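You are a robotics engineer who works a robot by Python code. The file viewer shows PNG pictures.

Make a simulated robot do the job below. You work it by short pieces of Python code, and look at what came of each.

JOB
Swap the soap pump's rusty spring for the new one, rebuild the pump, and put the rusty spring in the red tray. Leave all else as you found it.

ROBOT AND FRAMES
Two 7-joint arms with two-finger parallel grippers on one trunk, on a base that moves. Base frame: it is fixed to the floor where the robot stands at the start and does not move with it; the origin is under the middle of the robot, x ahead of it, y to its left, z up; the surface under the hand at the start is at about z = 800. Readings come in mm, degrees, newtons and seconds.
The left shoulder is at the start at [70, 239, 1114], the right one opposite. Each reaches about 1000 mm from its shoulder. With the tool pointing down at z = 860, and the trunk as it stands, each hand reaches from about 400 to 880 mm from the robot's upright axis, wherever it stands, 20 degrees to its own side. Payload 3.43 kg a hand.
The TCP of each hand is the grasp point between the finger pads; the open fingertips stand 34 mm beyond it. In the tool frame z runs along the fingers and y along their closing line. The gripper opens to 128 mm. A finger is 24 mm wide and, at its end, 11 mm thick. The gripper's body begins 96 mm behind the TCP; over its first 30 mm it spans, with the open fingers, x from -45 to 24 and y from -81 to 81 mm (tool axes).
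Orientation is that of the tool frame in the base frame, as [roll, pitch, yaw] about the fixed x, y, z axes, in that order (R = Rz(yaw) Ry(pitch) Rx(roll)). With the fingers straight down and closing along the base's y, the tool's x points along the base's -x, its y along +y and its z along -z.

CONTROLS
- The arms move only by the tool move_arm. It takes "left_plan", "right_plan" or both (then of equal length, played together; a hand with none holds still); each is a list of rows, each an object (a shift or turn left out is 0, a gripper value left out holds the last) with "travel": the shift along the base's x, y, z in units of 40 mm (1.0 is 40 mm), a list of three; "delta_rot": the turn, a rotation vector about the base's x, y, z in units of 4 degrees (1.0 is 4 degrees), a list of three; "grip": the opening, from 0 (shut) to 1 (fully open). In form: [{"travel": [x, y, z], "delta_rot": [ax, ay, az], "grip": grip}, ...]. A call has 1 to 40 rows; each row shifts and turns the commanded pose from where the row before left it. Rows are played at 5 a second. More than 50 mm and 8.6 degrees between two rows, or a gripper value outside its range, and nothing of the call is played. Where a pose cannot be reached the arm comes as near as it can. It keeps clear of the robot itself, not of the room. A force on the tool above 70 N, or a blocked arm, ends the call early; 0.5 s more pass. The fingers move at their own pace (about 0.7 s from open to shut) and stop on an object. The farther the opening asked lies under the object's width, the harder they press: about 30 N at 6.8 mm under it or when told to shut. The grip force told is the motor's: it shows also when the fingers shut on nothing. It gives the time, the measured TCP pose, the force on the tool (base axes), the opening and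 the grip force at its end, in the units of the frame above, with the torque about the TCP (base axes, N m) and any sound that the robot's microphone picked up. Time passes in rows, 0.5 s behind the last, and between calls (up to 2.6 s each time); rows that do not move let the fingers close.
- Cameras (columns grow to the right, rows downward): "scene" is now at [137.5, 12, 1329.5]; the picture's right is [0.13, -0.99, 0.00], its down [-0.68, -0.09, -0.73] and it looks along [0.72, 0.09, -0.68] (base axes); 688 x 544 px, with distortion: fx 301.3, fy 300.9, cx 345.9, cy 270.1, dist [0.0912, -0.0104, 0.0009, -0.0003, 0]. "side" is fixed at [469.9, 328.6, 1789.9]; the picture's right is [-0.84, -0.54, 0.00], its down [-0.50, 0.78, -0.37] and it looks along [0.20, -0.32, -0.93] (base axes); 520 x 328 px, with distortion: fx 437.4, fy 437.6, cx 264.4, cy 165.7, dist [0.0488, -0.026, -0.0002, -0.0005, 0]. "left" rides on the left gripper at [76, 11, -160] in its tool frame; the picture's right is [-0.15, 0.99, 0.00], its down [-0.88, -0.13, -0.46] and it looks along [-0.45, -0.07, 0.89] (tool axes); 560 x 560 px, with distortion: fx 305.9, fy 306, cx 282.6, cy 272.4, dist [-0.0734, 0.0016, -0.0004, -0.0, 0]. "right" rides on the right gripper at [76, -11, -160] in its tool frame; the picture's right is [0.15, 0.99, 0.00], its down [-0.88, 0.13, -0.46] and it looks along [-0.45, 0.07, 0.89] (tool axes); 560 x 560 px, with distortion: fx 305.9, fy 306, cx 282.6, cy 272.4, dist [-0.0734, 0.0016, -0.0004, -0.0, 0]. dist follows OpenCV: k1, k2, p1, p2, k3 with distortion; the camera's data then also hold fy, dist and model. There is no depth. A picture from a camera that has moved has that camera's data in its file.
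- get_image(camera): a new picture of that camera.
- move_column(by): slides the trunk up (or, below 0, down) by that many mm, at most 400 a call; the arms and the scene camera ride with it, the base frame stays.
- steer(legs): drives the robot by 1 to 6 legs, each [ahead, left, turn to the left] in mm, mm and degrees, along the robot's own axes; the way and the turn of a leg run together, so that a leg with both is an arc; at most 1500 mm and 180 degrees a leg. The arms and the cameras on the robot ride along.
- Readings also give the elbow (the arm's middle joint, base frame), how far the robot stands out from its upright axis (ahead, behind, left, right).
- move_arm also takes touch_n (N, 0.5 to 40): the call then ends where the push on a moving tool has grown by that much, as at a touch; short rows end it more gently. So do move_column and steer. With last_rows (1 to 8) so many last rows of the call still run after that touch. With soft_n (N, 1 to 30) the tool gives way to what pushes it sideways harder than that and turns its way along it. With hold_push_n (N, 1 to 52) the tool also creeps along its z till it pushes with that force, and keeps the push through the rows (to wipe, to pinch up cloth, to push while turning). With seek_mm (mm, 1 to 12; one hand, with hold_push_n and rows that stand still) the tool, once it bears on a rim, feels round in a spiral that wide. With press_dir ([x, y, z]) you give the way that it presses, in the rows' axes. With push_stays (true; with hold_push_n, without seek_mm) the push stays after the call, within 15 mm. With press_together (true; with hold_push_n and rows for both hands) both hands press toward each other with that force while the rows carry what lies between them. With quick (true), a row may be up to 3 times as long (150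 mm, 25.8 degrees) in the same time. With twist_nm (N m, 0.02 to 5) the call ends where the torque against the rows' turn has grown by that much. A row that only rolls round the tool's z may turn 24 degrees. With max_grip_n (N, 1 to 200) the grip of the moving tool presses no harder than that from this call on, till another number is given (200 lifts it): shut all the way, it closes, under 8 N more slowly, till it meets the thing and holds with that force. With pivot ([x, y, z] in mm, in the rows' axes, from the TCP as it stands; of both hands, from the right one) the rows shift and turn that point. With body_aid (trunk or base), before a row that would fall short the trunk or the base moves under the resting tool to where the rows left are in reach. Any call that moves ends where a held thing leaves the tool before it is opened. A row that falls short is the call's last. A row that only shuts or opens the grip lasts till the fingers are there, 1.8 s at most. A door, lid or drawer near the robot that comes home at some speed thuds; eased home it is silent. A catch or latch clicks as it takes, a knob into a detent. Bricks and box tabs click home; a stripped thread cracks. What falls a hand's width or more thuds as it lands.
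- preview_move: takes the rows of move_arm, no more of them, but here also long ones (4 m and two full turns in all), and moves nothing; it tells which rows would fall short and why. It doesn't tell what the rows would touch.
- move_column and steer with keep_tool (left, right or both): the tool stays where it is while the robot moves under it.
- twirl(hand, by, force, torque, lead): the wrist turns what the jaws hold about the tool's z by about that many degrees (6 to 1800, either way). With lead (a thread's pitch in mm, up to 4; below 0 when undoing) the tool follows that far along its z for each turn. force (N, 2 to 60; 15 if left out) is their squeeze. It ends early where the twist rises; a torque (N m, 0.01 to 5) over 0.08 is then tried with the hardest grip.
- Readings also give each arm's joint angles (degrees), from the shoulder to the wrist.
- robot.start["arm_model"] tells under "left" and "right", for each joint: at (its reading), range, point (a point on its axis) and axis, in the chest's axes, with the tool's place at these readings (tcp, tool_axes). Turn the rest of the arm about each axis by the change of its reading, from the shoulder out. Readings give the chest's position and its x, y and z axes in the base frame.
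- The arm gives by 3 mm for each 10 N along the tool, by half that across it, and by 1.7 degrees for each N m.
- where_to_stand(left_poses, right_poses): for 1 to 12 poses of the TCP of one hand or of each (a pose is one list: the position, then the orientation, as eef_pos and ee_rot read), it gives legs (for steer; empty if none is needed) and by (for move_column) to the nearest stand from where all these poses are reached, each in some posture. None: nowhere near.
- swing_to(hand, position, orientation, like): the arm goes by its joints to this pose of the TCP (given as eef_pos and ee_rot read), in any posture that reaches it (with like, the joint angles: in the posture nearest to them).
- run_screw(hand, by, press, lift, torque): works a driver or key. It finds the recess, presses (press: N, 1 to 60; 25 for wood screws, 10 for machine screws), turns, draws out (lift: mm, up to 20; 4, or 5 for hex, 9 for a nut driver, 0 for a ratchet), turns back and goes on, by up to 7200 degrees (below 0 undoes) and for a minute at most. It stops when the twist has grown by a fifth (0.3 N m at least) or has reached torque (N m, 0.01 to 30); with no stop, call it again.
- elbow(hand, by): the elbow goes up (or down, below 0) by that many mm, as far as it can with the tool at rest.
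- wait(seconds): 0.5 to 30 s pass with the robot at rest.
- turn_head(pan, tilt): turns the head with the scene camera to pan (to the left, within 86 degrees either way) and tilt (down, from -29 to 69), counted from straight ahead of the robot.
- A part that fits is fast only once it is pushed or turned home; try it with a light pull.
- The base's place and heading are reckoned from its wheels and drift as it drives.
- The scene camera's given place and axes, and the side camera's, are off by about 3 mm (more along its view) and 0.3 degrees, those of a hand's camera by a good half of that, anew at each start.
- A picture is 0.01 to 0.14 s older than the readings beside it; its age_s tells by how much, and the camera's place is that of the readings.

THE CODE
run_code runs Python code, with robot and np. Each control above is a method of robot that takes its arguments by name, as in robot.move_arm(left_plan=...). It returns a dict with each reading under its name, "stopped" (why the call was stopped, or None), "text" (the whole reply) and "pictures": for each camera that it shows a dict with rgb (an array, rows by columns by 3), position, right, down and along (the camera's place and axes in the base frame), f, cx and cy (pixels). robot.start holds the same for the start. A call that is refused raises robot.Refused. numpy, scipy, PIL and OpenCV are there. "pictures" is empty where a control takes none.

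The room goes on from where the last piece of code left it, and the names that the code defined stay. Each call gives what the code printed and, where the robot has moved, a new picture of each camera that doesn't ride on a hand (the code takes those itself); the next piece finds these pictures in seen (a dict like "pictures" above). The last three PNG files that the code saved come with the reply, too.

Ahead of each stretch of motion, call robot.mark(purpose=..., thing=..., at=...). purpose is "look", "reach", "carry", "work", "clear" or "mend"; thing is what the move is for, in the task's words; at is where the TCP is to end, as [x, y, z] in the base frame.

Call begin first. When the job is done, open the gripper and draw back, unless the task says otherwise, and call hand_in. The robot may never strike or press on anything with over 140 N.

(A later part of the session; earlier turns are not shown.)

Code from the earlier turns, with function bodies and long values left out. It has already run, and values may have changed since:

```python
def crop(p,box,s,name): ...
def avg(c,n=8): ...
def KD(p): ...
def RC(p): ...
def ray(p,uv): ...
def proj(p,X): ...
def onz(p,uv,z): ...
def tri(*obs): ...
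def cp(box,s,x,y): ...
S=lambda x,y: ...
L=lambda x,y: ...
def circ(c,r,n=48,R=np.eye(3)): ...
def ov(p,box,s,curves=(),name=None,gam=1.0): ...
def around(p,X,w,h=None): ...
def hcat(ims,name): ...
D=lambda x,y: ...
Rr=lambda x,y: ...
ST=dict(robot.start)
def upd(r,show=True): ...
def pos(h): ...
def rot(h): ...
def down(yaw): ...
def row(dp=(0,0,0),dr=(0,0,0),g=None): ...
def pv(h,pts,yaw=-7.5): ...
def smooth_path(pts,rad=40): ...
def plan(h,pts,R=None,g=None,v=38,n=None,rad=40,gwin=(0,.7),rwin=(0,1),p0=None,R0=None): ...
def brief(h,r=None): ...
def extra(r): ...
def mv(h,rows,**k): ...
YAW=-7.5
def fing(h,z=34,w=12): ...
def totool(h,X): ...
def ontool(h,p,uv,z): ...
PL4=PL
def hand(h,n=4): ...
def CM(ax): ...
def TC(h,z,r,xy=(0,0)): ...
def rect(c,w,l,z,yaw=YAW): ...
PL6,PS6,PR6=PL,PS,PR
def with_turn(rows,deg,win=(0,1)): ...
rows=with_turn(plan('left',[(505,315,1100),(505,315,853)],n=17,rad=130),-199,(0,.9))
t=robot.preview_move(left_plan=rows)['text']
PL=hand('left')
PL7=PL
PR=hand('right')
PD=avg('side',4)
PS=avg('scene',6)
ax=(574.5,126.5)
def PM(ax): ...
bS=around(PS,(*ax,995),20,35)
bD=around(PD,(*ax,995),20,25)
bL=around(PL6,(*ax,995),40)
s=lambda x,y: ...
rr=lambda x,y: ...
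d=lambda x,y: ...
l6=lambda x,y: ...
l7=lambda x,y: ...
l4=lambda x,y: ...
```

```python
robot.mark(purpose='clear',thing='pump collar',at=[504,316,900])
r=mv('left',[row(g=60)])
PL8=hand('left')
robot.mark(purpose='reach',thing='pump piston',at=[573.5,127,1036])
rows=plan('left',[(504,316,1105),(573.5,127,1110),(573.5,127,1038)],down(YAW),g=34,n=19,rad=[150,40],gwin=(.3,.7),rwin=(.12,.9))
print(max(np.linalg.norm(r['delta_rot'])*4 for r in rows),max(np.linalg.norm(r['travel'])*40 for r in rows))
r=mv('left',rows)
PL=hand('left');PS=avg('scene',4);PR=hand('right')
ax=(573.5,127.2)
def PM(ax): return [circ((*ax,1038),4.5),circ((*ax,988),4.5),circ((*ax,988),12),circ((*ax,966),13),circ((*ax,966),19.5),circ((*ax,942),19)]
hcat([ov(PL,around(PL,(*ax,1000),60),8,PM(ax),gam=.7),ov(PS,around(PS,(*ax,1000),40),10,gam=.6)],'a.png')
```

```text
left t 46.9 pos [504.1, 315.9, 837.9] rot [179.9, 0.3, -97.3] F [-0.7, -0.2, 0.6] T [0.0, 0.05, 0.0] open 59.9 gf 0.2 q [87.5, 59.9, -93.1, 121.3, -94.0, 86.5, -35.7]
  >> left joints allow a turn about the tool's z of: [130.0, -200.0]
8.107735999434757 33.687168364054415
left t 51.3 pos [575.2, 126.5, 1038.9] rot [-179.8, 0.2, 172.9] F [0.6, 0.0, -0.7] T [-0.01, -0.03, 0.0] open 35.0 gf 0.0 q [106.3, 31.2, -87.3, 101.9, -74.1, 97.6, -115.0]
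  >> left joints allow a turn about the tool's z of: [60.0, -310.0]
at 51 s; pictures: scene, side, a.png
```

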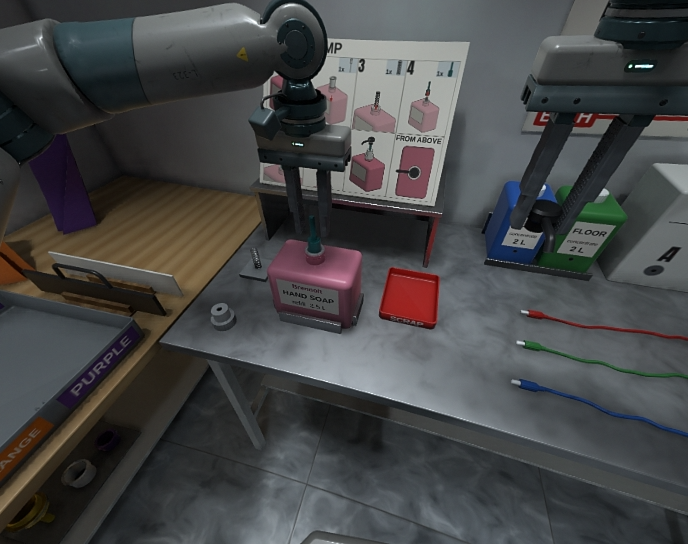

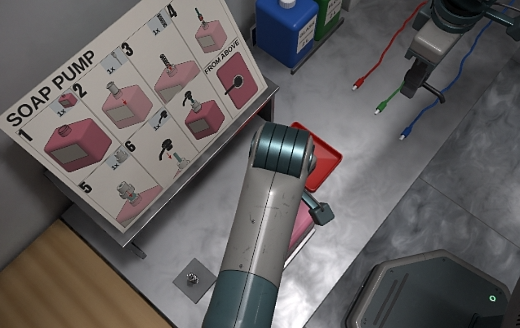

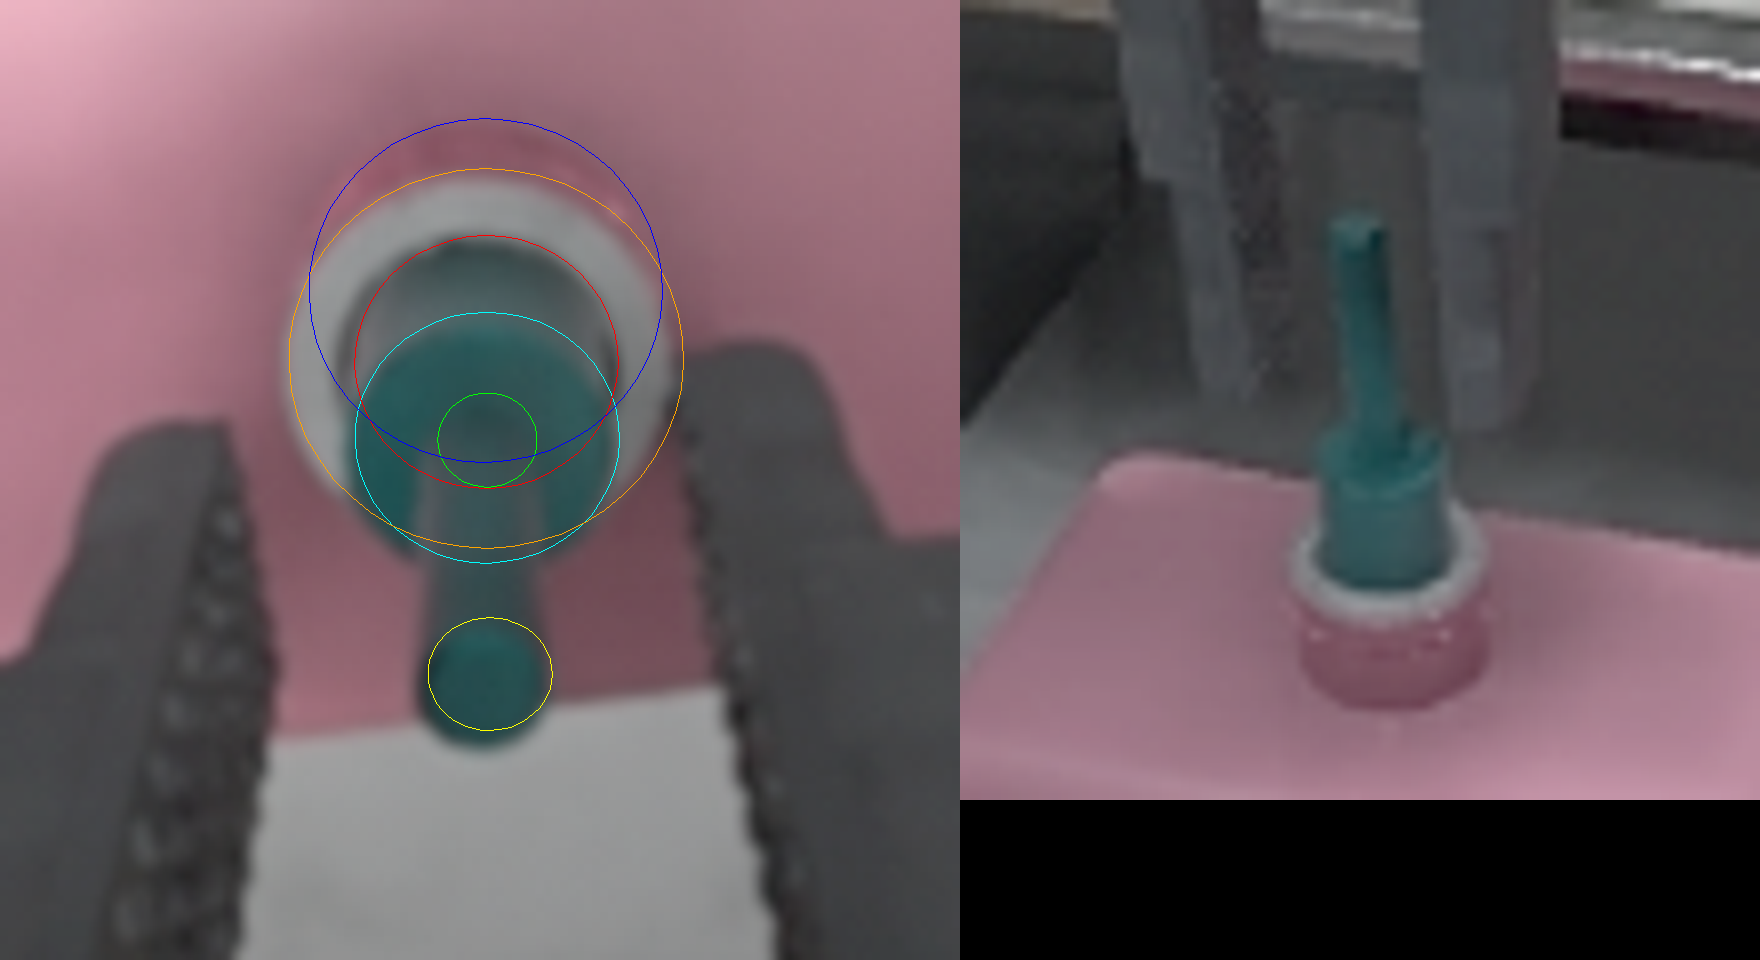

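```python
PL9=PL
r=mv('left',[row((-0.4,0,-2),g=16),row(g=0)],max_grip_n=20)
PIS_POSE=(pos('left'),rot('left')); PLp=hand('left')
robot.mark(purpose='carry',thing='pump piston',at=[580,300,886])
r=mv('left',[row((0,0,d)) for d in (3,7,10,14,16,12,5)])
PL=hand('left');PS=avg('scene',4);PR=hand('right');PL10,PS10,PR10=PL,PS,PR;PIS_UP=(pos('left'),rot('left'))
hcat([ov(PL,(220,170,360,330),5,gam=.7),ov(PS,around(PS,(*ax,1010),35,50),9,gam=.6),ov(PR,(470,230,560,340),6,gam=.7)],'a.png')
```

```text
left t 52.7 pos [573.6, 125.7, 1038.1] rot [-180.0, -0.2, 172.6] F [0.2, 0.1, -0.6] T [0.01, -0.02, -0.01] open 8.9 gf 18.6 q [106.1, 31.2, -87.3, 101.9, -74.1, 97.6, -115.2]
  >> left joints allow a turn about the tool's z of: [60.0, -310.0]
left t 55.3 pos [573.8, 127.6, 1102.5] rot [-180.0, -0.2, 172.6] F [0.4, 0.7, -0.4] T [0.0, -0.01, 0.0] open 8.9 gf 18.0 q [111.5, 29.8, -85.4, 96.9, -69.2, 102.4, -117.2]
  >> left joints allow a turn about the tool's z of: [50.0, -320.0]
at 55 s; pictures: scene, side, a.png
```

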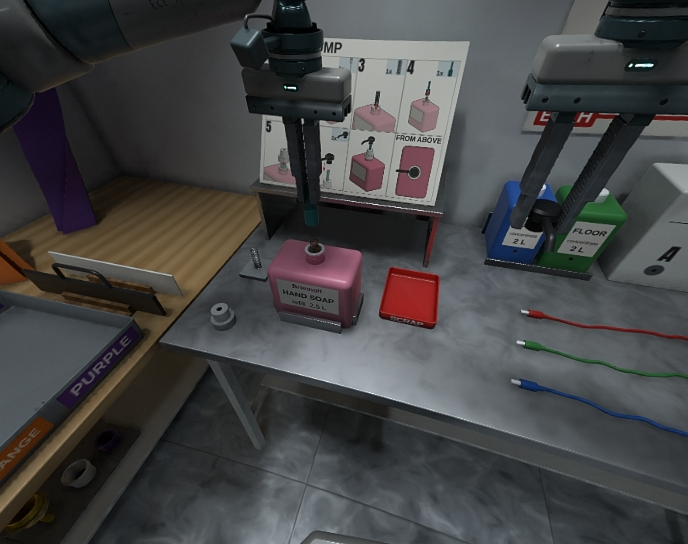

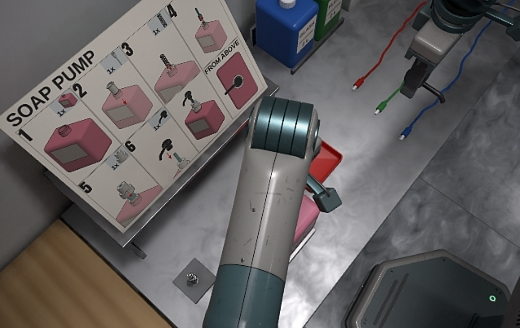

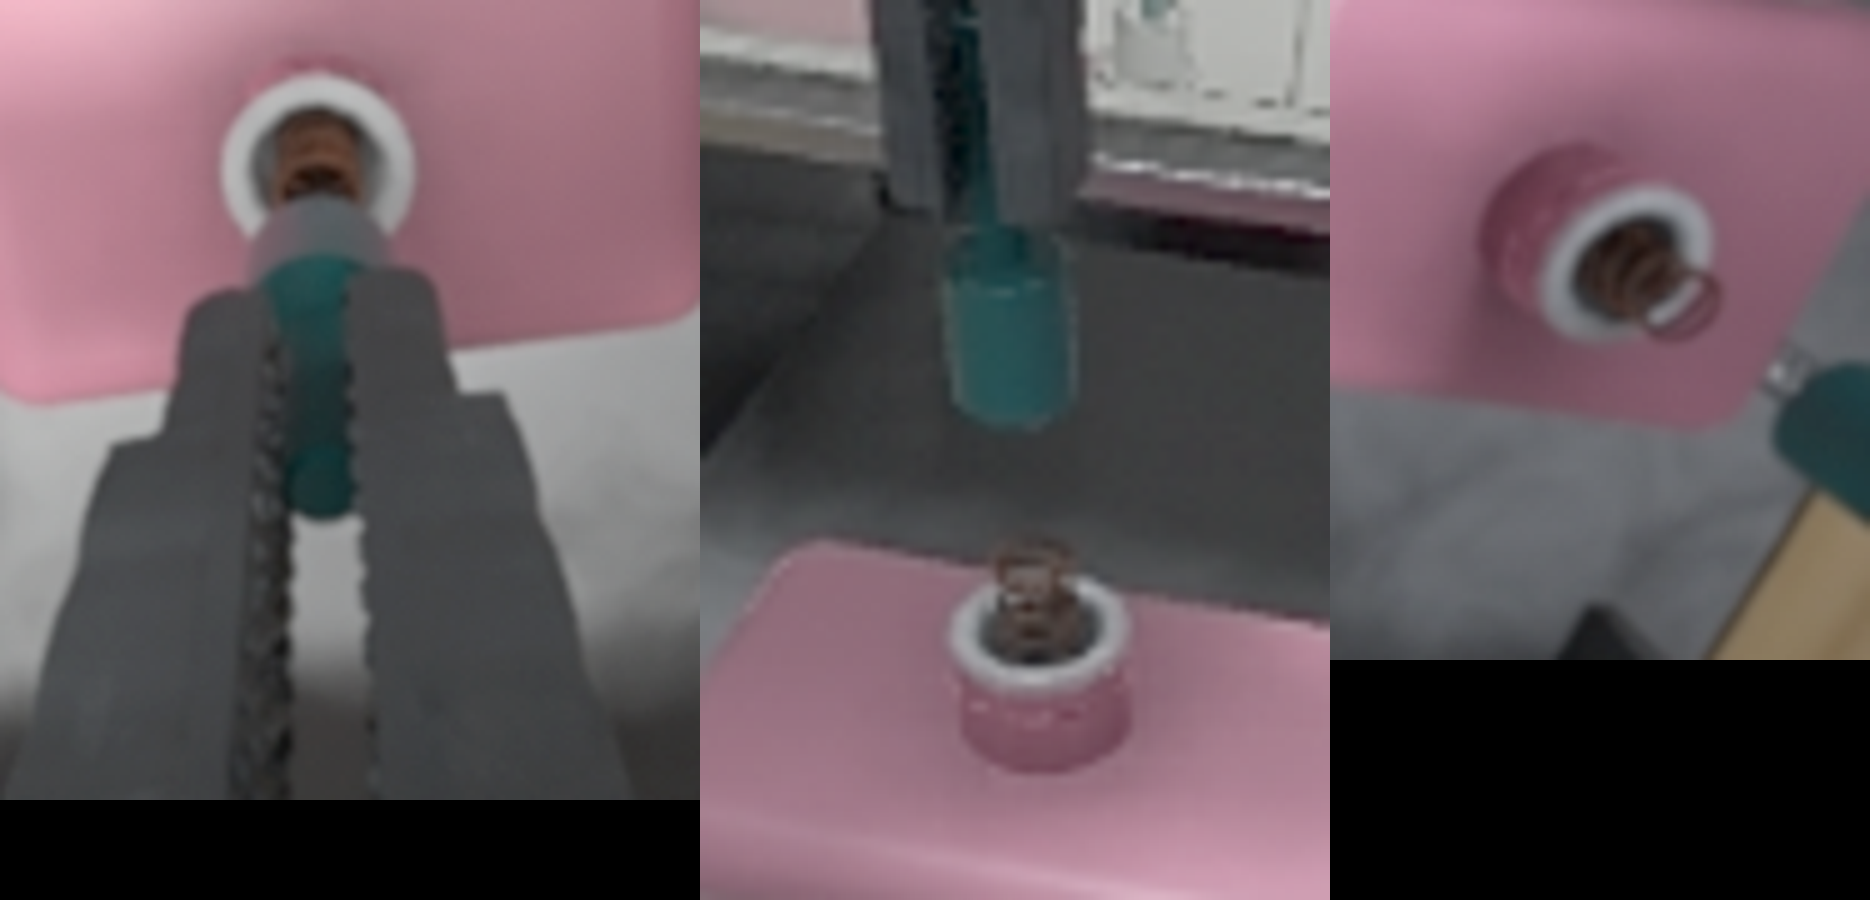

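```python
b=around(PS,(*ax,1010),35,50)
o,dd=ray(PS,cp(b,9,1015-700,392)); print('piston bottom',o+dd*(573.5-o[0])/dd[0])
o,dd=ray(PS,cp(b,9,1007-700,258)); print('piston shoulder',o+dd*(573.5-o[0])/dd[0])
print('rusty top',tri((PS,cp(b,9,1033-700,560)),(PR,cp((470,230),6,1683-1330,303))))
r=mv('left',plan('left',[(578,298,1100),(578,298,897)],n=11,rad=90))
r=mv('left',[row((0,0,-3))]*2+[row((0,0,-1.5))]*10,touch_n=2)
PL=hand('left');PS=avg('scene',4)
hcat([ov(PL,(130,100,430,400),3,gam=.8),ov(PS,around(PS,pos('left')-[0,0,40],50),9,gam=.6)],'a.png')
```

```text
piston bottom [ 573.5   127.58 1025.59]
piston shoulder [ 573.5   126.62 1055.64]
rusty top (array([571.84, 126.3 , 984.37]), [1.1, 1.1])
left t 58.6 pos [577.7, 297.8, 898.5] rot [-179.9, -0.2, 172.6] F [-1.0, -0.3, 0.3] T [-0.01, 0.01, 0.01] open 8.9 gf 18.6 q [96.3, 52.1, -94.8, 108.0, -86.2, 88.8, -131.7]
  >> left joints allow a turn about the tool's z of: [40.0, -300.0]
left t 61.6 pos [578.2, 297.2, 879.2] rot [-179.9, -0.2, 172.6] F [0.1, -0.3, -0.3] T [0.01, -0.03, 0.0] open 8.9 gf 19.0 q [94.5, 52.1, -95.3, 108.0, -87.9, 87.4, -131.7]
  >> left joints allow a turn about the tool's z of: [40.0, -300.0]
  >> stopped in row 12 (left hand): the force on the tool changed by as much as was asked; the commanded pose now lies on the row's line, as far along as the tool got
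at 62 s; pictures: scene, side, a.png
```

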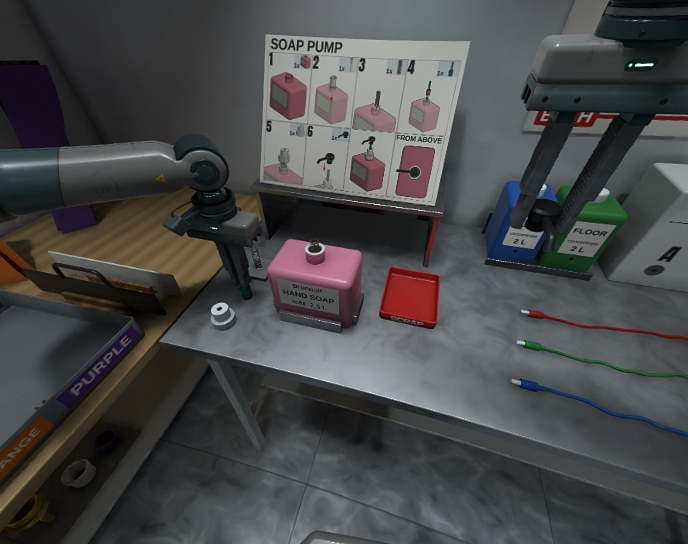

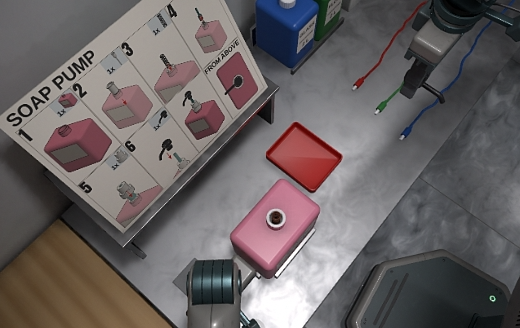

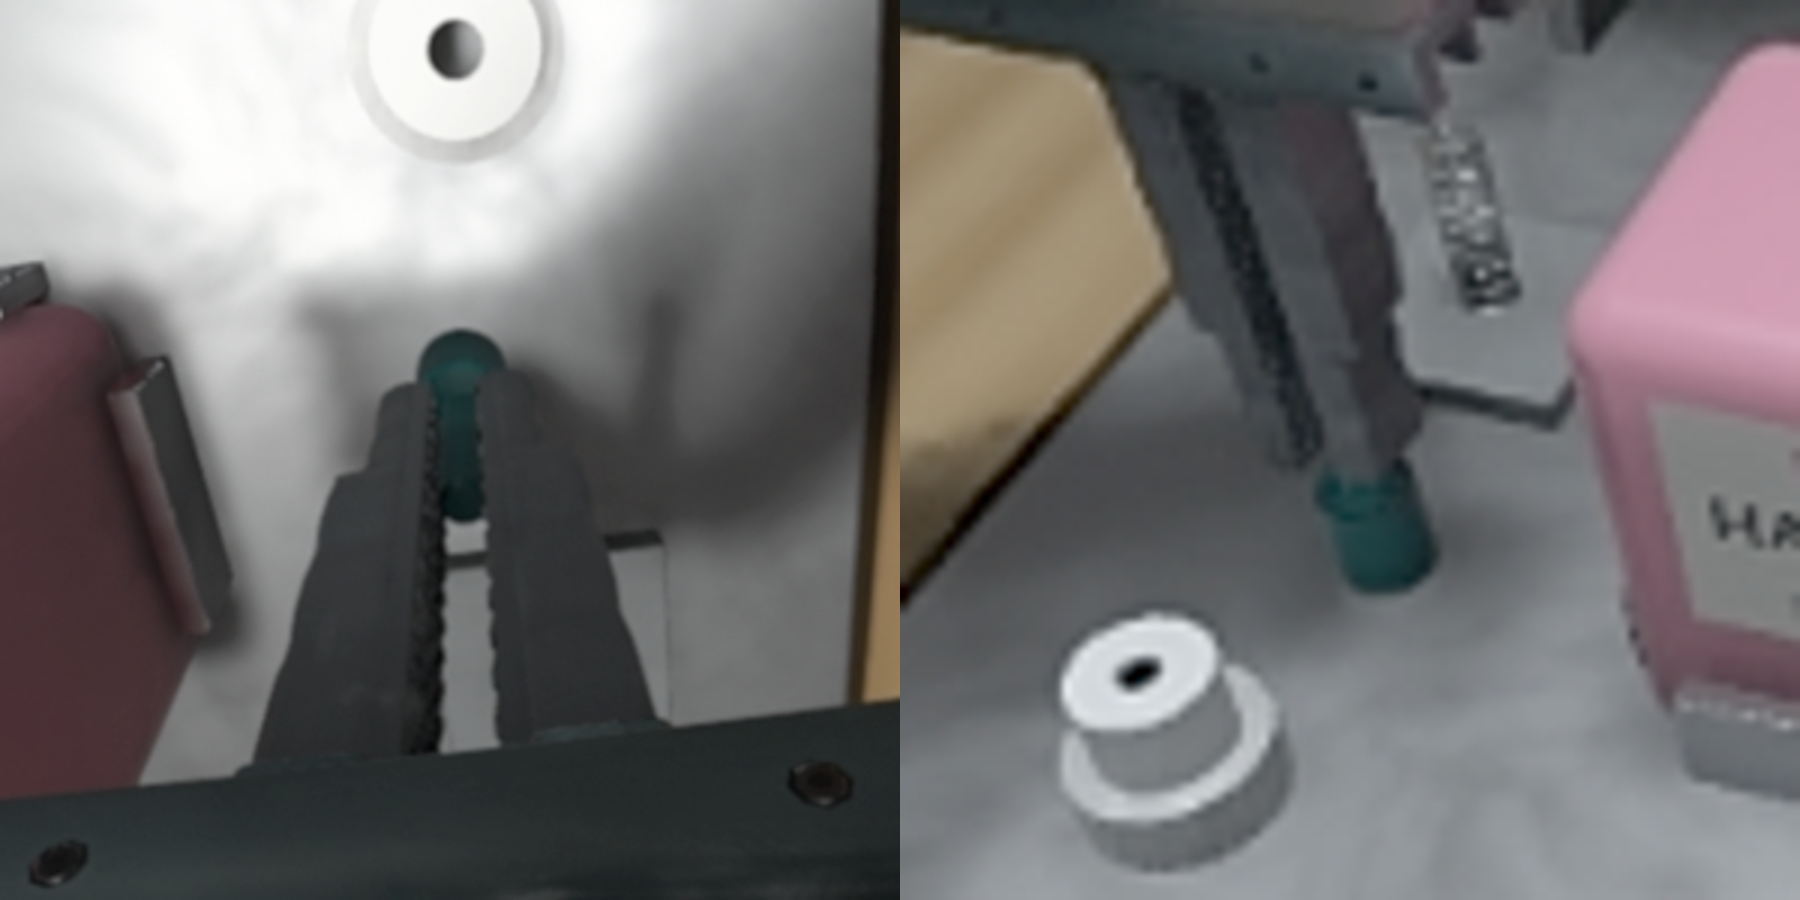

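```python
PIS_PARK=(pos('left'),rot('left')); PL11=PL; PR11=hand('right'); PS11=PS; PD11=avg('side',4)
robot.mark(purpose='clear',thing='pump piston',at=[578,297,940])
r=mv('left',[row(g=36)])
PL12=hand('left')
robot.mark(purpose='reach',thing='rusty spring',at=[573.8,126.5,1004])
r=mv('left',plan('left',[(578.2,297.2,1055),(573.8,126.5,1055),(573.8,126.5,1012)],n=14,rad=[90,35]))
PL=hand('left');PS=avg('scene',4);PR=hand('right')
ax=(574.2,126.5)
def SM(ax): return [circ((*ax,985),8.5),circ((*ax,966),13.5),circ((*ax,966),19.5)]
hcat([ov(PL,around(PL,(*ax,980),60),7,SM(ax),gam=.7),ov(PS,(200,200,370,340),6,gam=.6)],'a.png')
```

```text
left t 62.2 pos [578.3, 297.6, 879.6] rot [-179.9, -0.3, 172.6] F [-0.2, -0.7, -0.8] T [0.03, 0.02, -0.01] open 36.0 gf 0.1 q [94.4, 52.1, -95.2, 108.0, -87.8, 87.4, -131.6]
  >> left joints allow a turn about the tool's z of: [40.0, -300.0]
left t 66.1 pos [573.2, 125.9, 1010.4] rot [-179.9, -0.2, 172.6] F [-0.7, -0.5, 0.6] T [-0.02, -0.03, 0.01] open 36.0 gf 0.1 q [104.9, 31.8, -89.4, 103.6, -75.6, 95.0, -114.8]
  >> left joints allow a turn about the tool's z of: [60.0, -310.0]
at 66 s; pictures: scene, side, a.png
```

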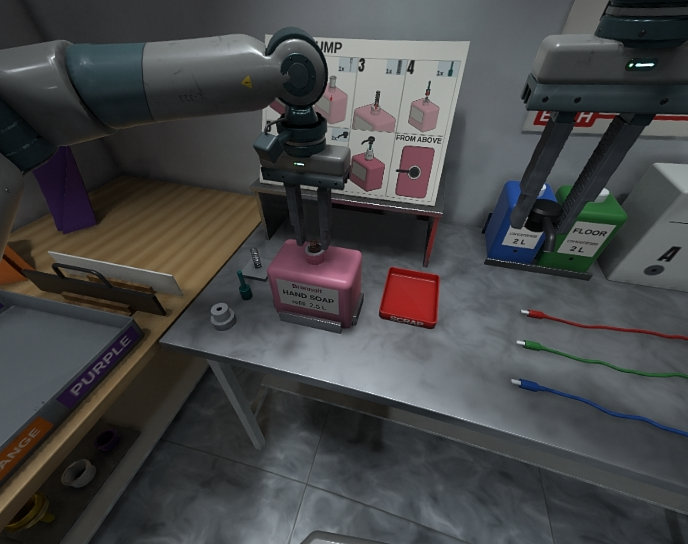

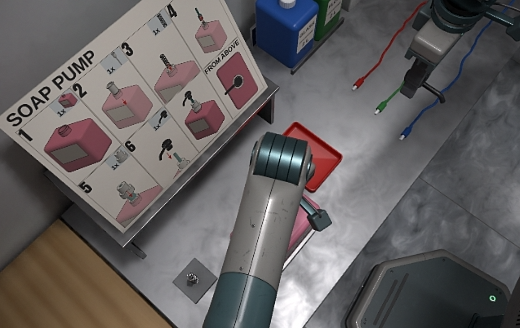

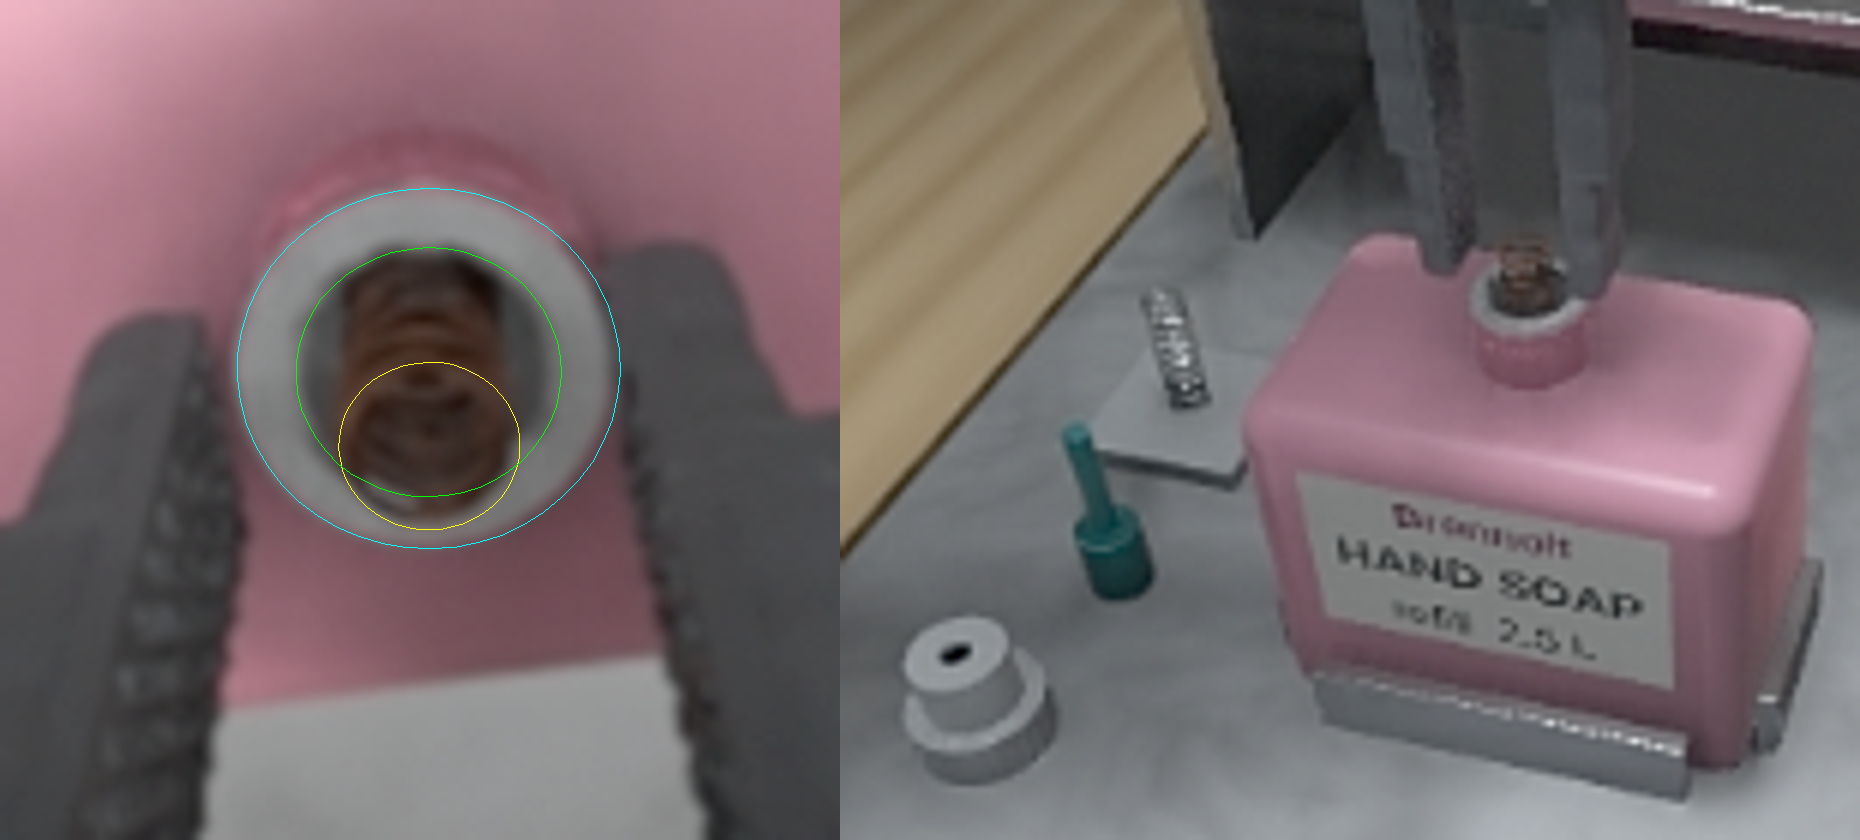

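```python
PL13,PS13,PR13=PL,PS,PR; HOUS_POSE=(pos('left'),rot('left'))
r=mv('left',[row((0.3,0,-4),g=28),row((0.2,0,-3),g=22),row(g=0)],max_grip_n=10)
RUS_POSE=(pos('left'),rot('left')); PL14=hand('left')
robot.mark(purpose='carry',thing='rusty spring',at=[615,-72,880])
r=mv('left',[row((0,0,d)) for d in (3,7,11,15,17,14,6)])
PL=hand('left');PS=avg('scene',4);PR=hand('right');PL15,PS15,PR15=PL,PS,PR;RUS_UP=(pos('left'),rot('left'))
hcat([ov(PL,(220,150,360,310),5,gam=.7),ov(PS,around(PS,(*ax,1010),35,50),9,gam=.6),ov(PR,(470,230,560,340),6,gam=.7)],'a.png')
```

```text
left t 68.0 pos [573.4, 126.1, 1004.3] rot [179.9, 0.0, 172.6] F [0.3, -0.1, -0.2] T [-0.01, 0.0, 0.01] open 16.2 gf 9.0 q [104.4, 31.8, -89.7, 104.1, -76.5, 94.6, -114.5]
  >> left joints allow a turn about the tool's z of: [60.0, -310.0]
left t 69.9 pos [573.8, 126.3, 1077.8] rot [-180.0, 0.0, 172.6] F [-0.1, 0.9, 0.1] T [-0.03, 0.02, 0.01] open 16.2 gf 8.8 q [110.2, 30.5, -86.9, 99.3, -70.8, 99.9, -116.4]
  >> left joints allow a turn about the tool's z of: [60.0, -320.0]
at 70 s; pictures: scene, side, a.png
```

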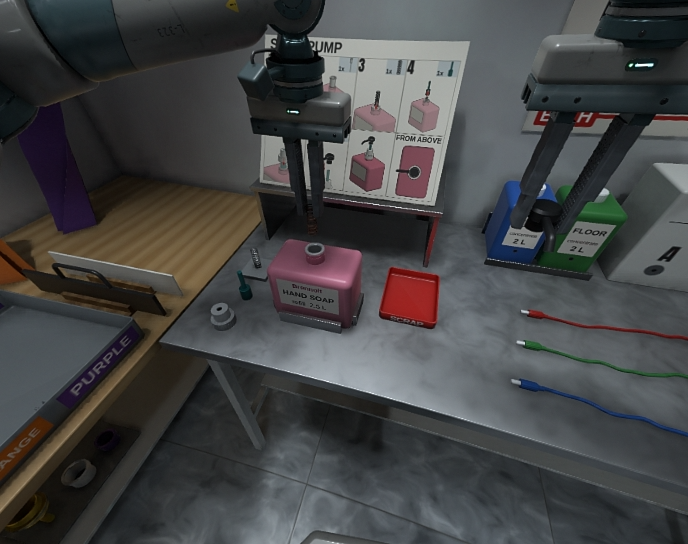

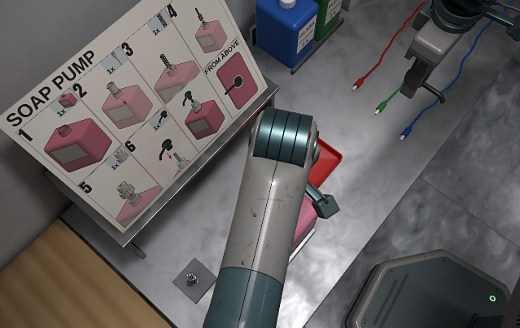

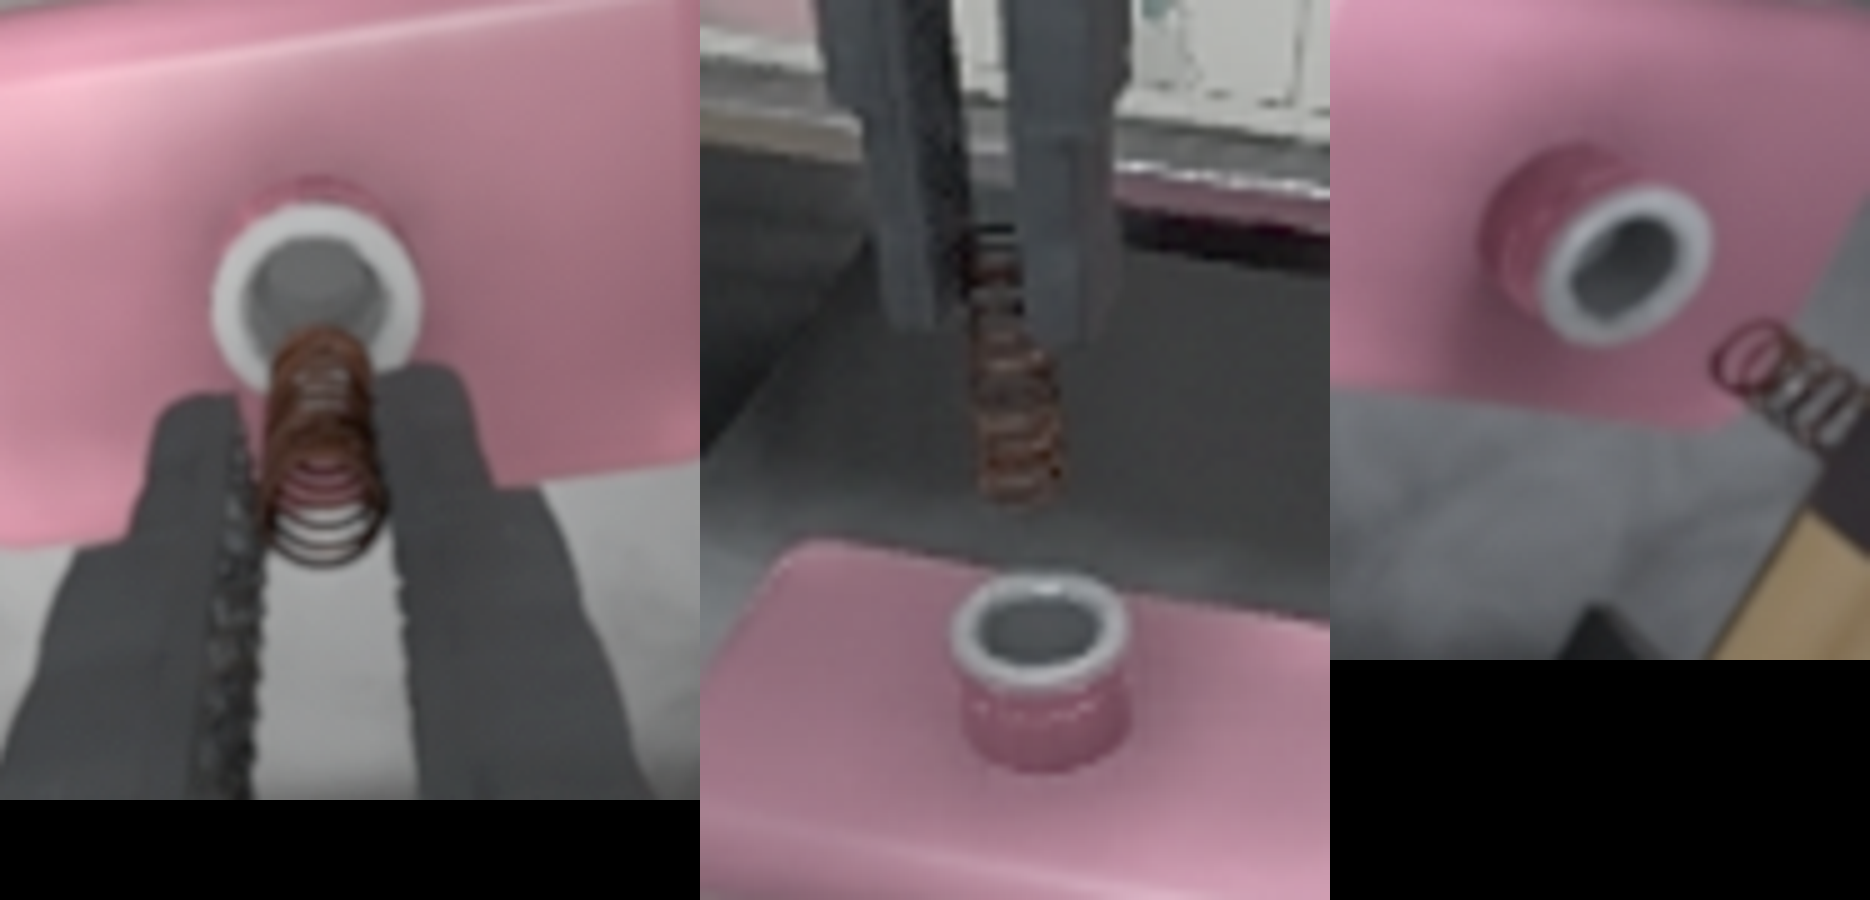

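```python
b=around(PS,(*ax,1010),35,50)
X,e=tri((PS,cp(b,9,1022-700,484)),(PR,cp((470,230),6,1750-1330,355)));print('rusty bottom',X,e,pos('left')[2]-X[2])
print('floor',ontool('left',PL,cp((220,150),5,316,262),pos('left')[2]-925),'rim',onz(PL,cp((220,150),5,317,301),966))
zt=803+pos('left')[2]-X[2]
rows=plan('left',[(616,-72,1060),(616,-72,zt+10)],n=11,rad=80)
t=robot.preview_move(left_plan=rows)['text'];print(t)
if 'every row' in t:
    r=mv('left',rows)
    r=mv('left',[row((0,0,-2.5))]*2+[row((0,0,-1.5))]*8,touch_n=1.5)
PL=hand('left');PS=avg('scene',4);PR=hand('right')
hcat([ov(PL,(130,60,430,360),2.5,gam=.8),ov(PS,around(PS,pos('left')-[0,0,60],45),7,gam=.6),ov(PR,around(PR,pos('left')-[0,0,60],45),6,gam=.6)],'a.png')
```

```text
rusty bottom [ 575.03  128.21 1001.74] [0.3, 0.3] 76.05585654747188
floor [ -2.08  -0.79 152.8 ] rim [572.7  126.26 966.  ]
every row is in reach
left t 72.7 pos [616.3, -72.0, 888.1] rot [-179.9, -0.2, 172.6] F [0.3, 0.2, -0.3] T [-0.02, -0.04, -0.02] open 16.2 gf 8.3 q [95.8, 5.3, -96.4, 81.6, -83.4, 85.0, -111.7]
  >> left joints allow a turn about the tool's z of: [60.0, -290.0]
left t 74.4 pos [615.9, -71.8, 880.7] rot [-179.9, -0.2, 172.6] F [-0.1, 0.5, 0.8] T [0.01, -0.05, -0.01] open 16.2 gf 8.3 q [95.3, 5.3, -96.7, 81.8, -83.9, 84.6, -111.5]
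  >> left joints allow a turn about the tool's z of: [60.0, -290.0]
  >> stopped in row 6 (left hand): the force on the tool changed by as much as was asked; the commanded pose now lies on the row's line, as far along as the tool got
at 74 s; pictures: scene, side, a.png
```

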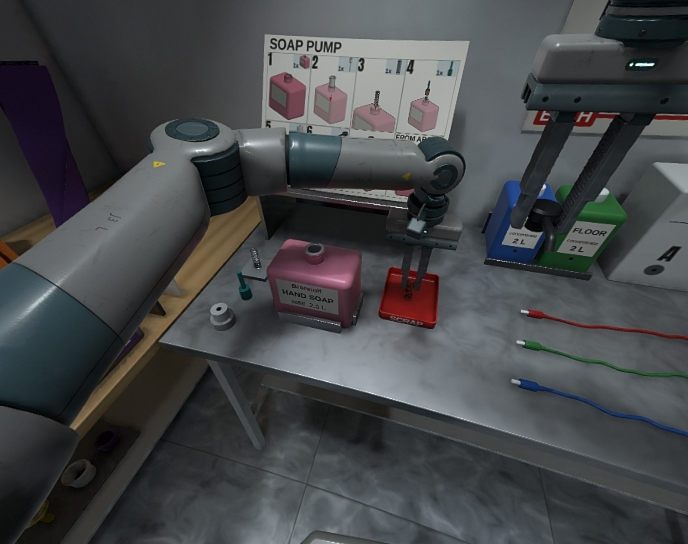

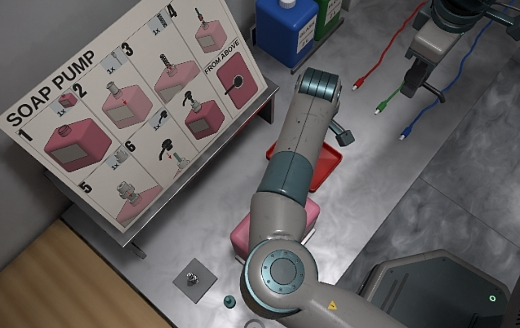

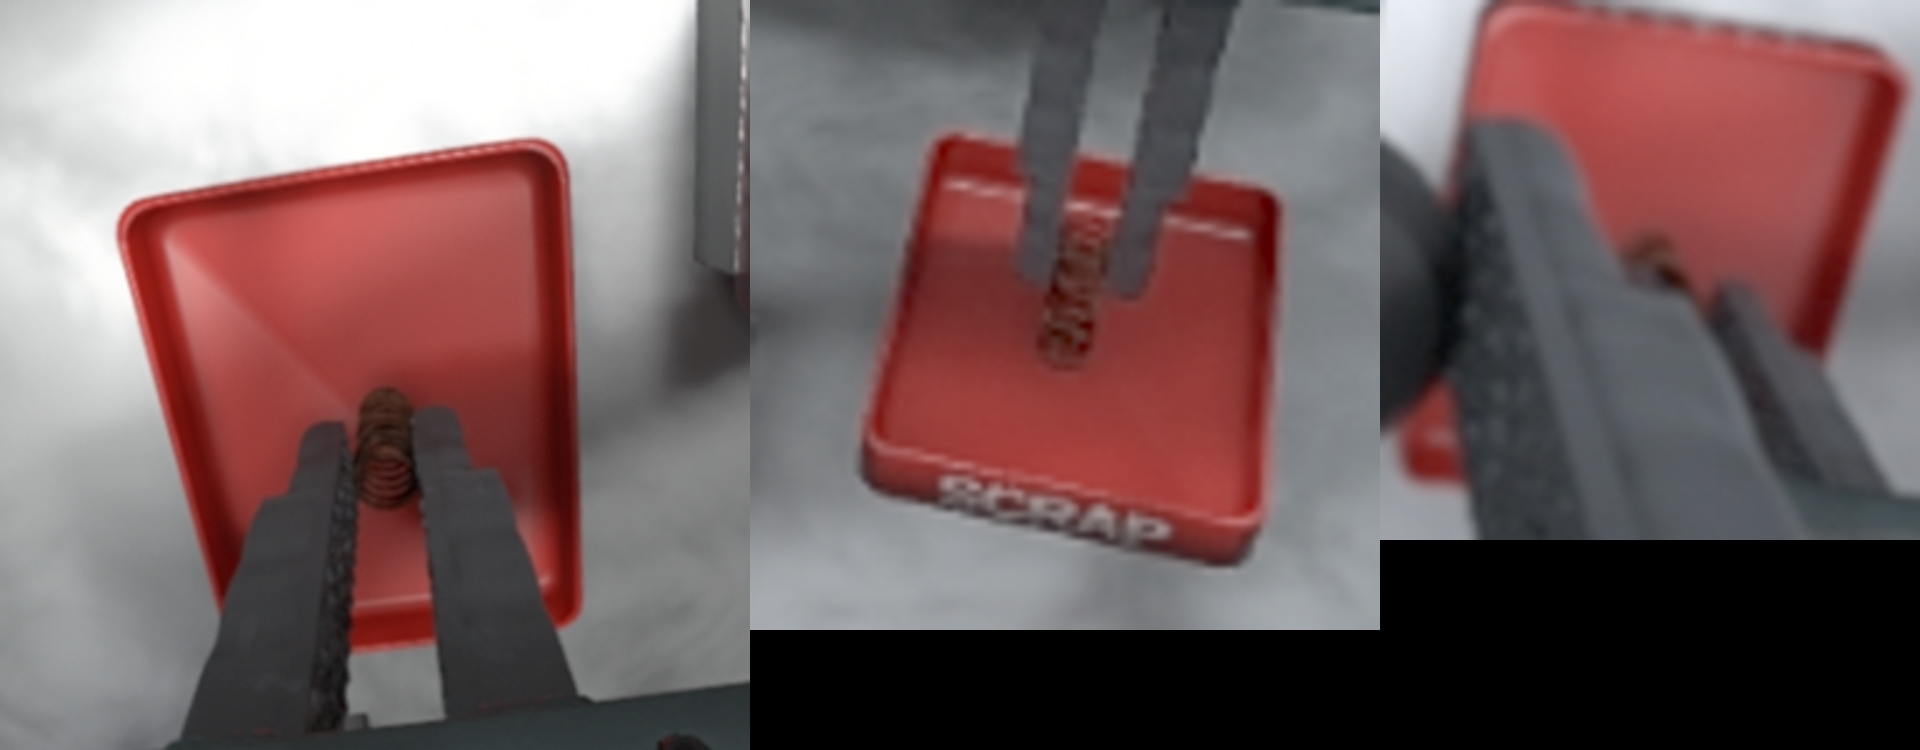

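```python
robot.mark(purpose='clear',thing='rusty spring',at=[616,-72,930])
r=mv('left',[row(g=40)])
robot.mark(purpose='reach',thing='new spring',at=[665,300,894])
r=mv('left',plan('left',[(616,-72,1035),(665.5,300,1035),(665.5,300,915)],n=19,rad=[90,80]))
PL=hand('left');PS=avg('scene',4);PL16,PS16=PL,PS
sp=(665.5,300)
def NM(sp,z0=816,z1=874): return [circ((*sp,z1),8.5),circ((*sp,z0),8.5),rect(sp,34,34,z0)]
hcat([ov(PL,around(PL,(*sp,850),70),7,NM(sp),gam=.8),ov(PS,(220,220,450,340),4,gam=.6)],'a.png')
```

```text
left t 75.0 pos [615.8, -71.9, 880.6] rot [180.0, -0.2, 172.6] F [1.1, 0.3, 0.8] T [0.01, -0.02, 0.0] open 40.5 gf 0.0 q [95.3, 5.2, -96.7, 81.7, -83.9, 84.6, -111.5]
  >> left joints allow a turn about the tool's z of: [60.0, -290.0]
left t 79.5 pos [665.6, 301.1, 914.9] rot [-179.9, -0.2, 172.6] F [-0.8, 0.3, 0.7] T [-0.05, -0.03, 0.02] open 40.5 gf 0.0 q [97.2, 44.0, -94.8, 88.6, -84.8, 90.3, -142.9]
  >> left joints allow a turn about the tool's z of: [20.0, -310.0]
at 79 s; pictures: scene, side, a.png
```

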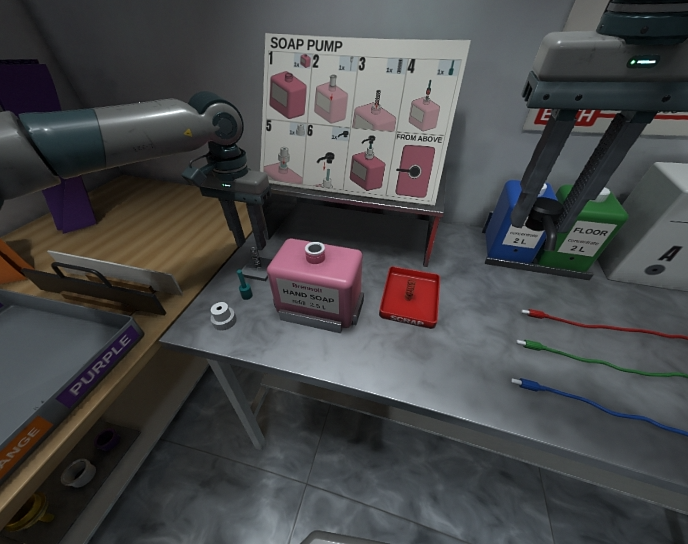

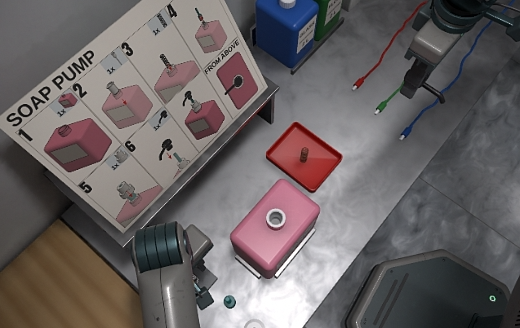

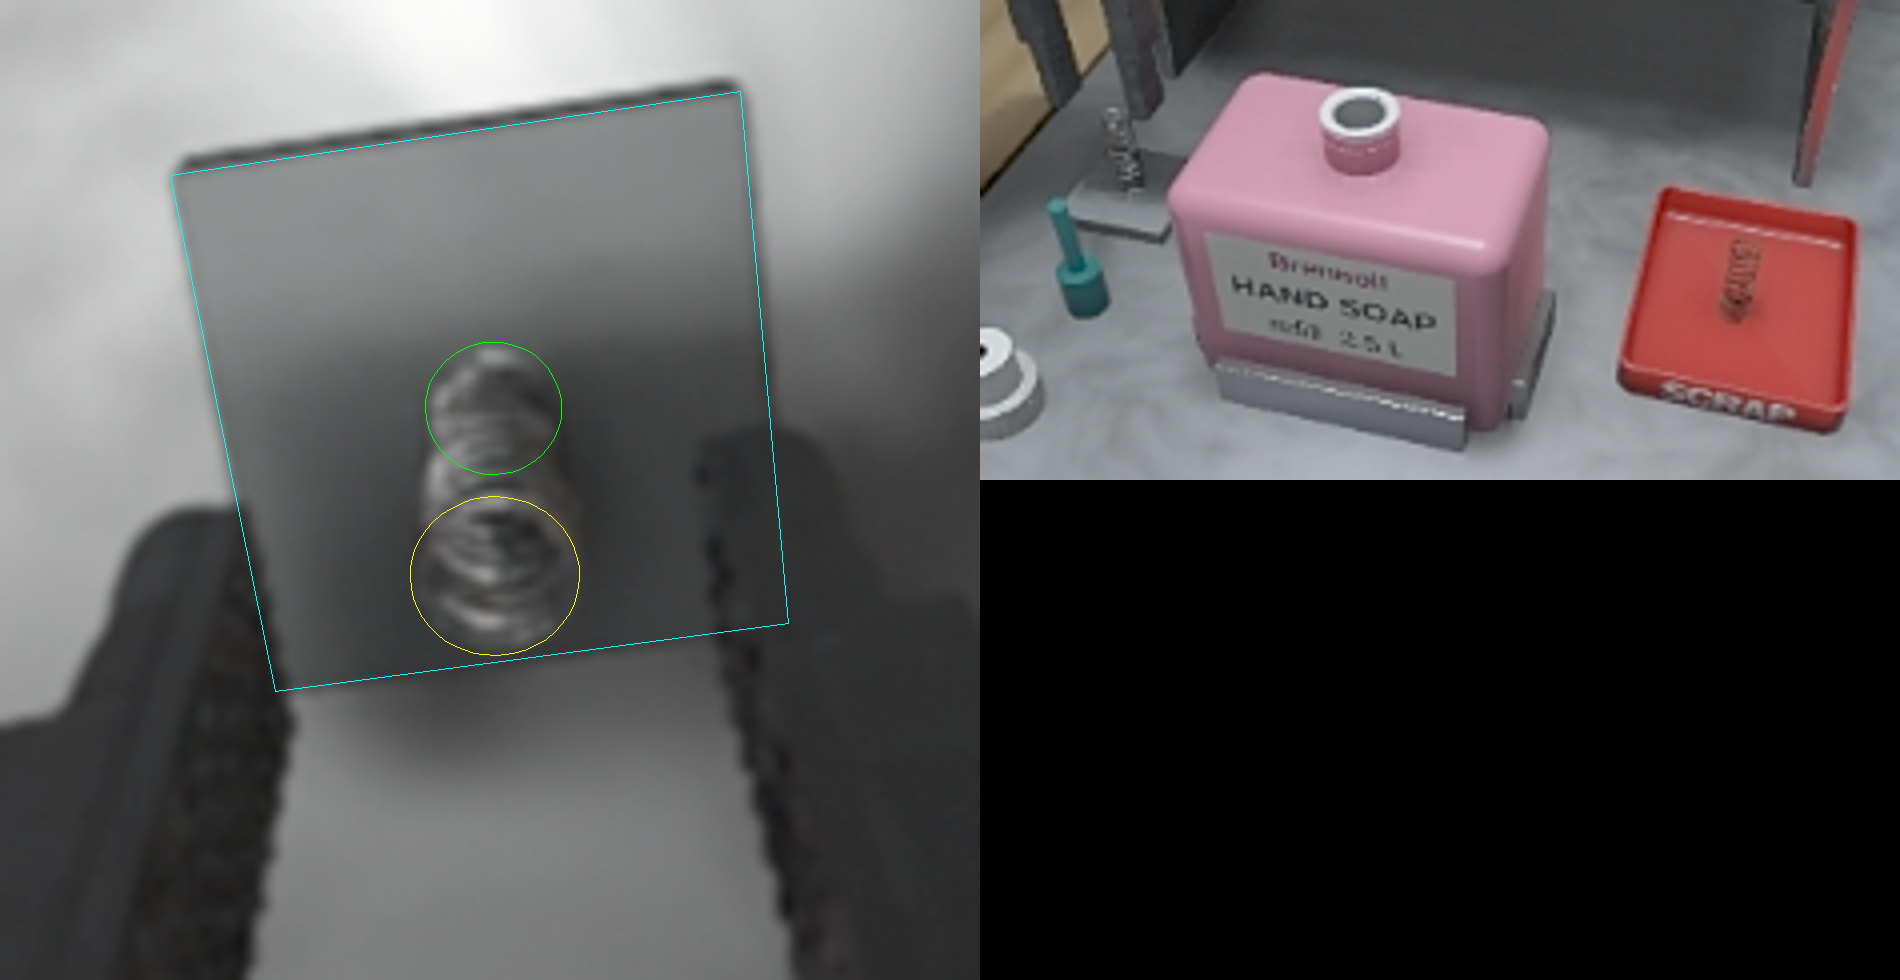

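```python
r=mv('left',plan('left',[(666.3,300.4,891.5)],g=24,n=4,gwin=(0,1))+[row(g=0)],max_grip_n=10)
NEW_POSE=(pos('left'),rot('left')); PL17=hand('left')
robot.mark(purpose='carry',thing='new spring',at=[573.5,126.2,1006])
if 14<ST['left_opening']<19:
    r=mv('left',plan('left',[(pos('left')[0],pos('left')[1],1082),(573.6,126.2,1082),(573.6,126.2,1060)],n=15,rad=[90,20]))
PL=hand('left');PS=avg('scene',6);PR=hand('right',6);PL18,PS18,PR18=PL,PS,PR
hcat([ov(PL,(220,150,360,310),5,gam=.7),ov(PS,around(PS,(*ax,1010),35,50),9,gam=.6),ov(PR,(470,230,560,340),6,gam=.7)],'a.png')
hcat([ov(PL17,(240,190,330,290),7,gam=.7),ov(PL,(240,190,330,290),7,gam=.7),ov(PL15,(240,190,330,290),7,gam=.7)],'b.png')
```

```text
left t 81.5 pos [666.1, 301.3, 892.1] rot [-179.9, -0.2, 172.6] F [0.6, 0.5, 0.4] T [0.04, 0.05, -0.02] open 16.7 gf 8.1 q [95.2, 44.0, -95.2, 88.8, -86.2, 88.5, -142.8]
  >> left joints allow a turn about the tool's z of: [20.0, -310.0]
left t 84.9 pos [574.0, 124.8, 1060.0] rot [180.0, -0.3, 172.6] F [0.6, -1.2, -0.5] T [0.01, -0.01, 0.0] open 16.3 gf 8.6 q [109.2, 30.6, -88.2, 100.4, -71.5, 98.2, -116.0]
  >> left joints allow a turn about the tool's z of: [60.0, -310.0]
at 85 s; pictures: scene, side, a.png, b.png
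```

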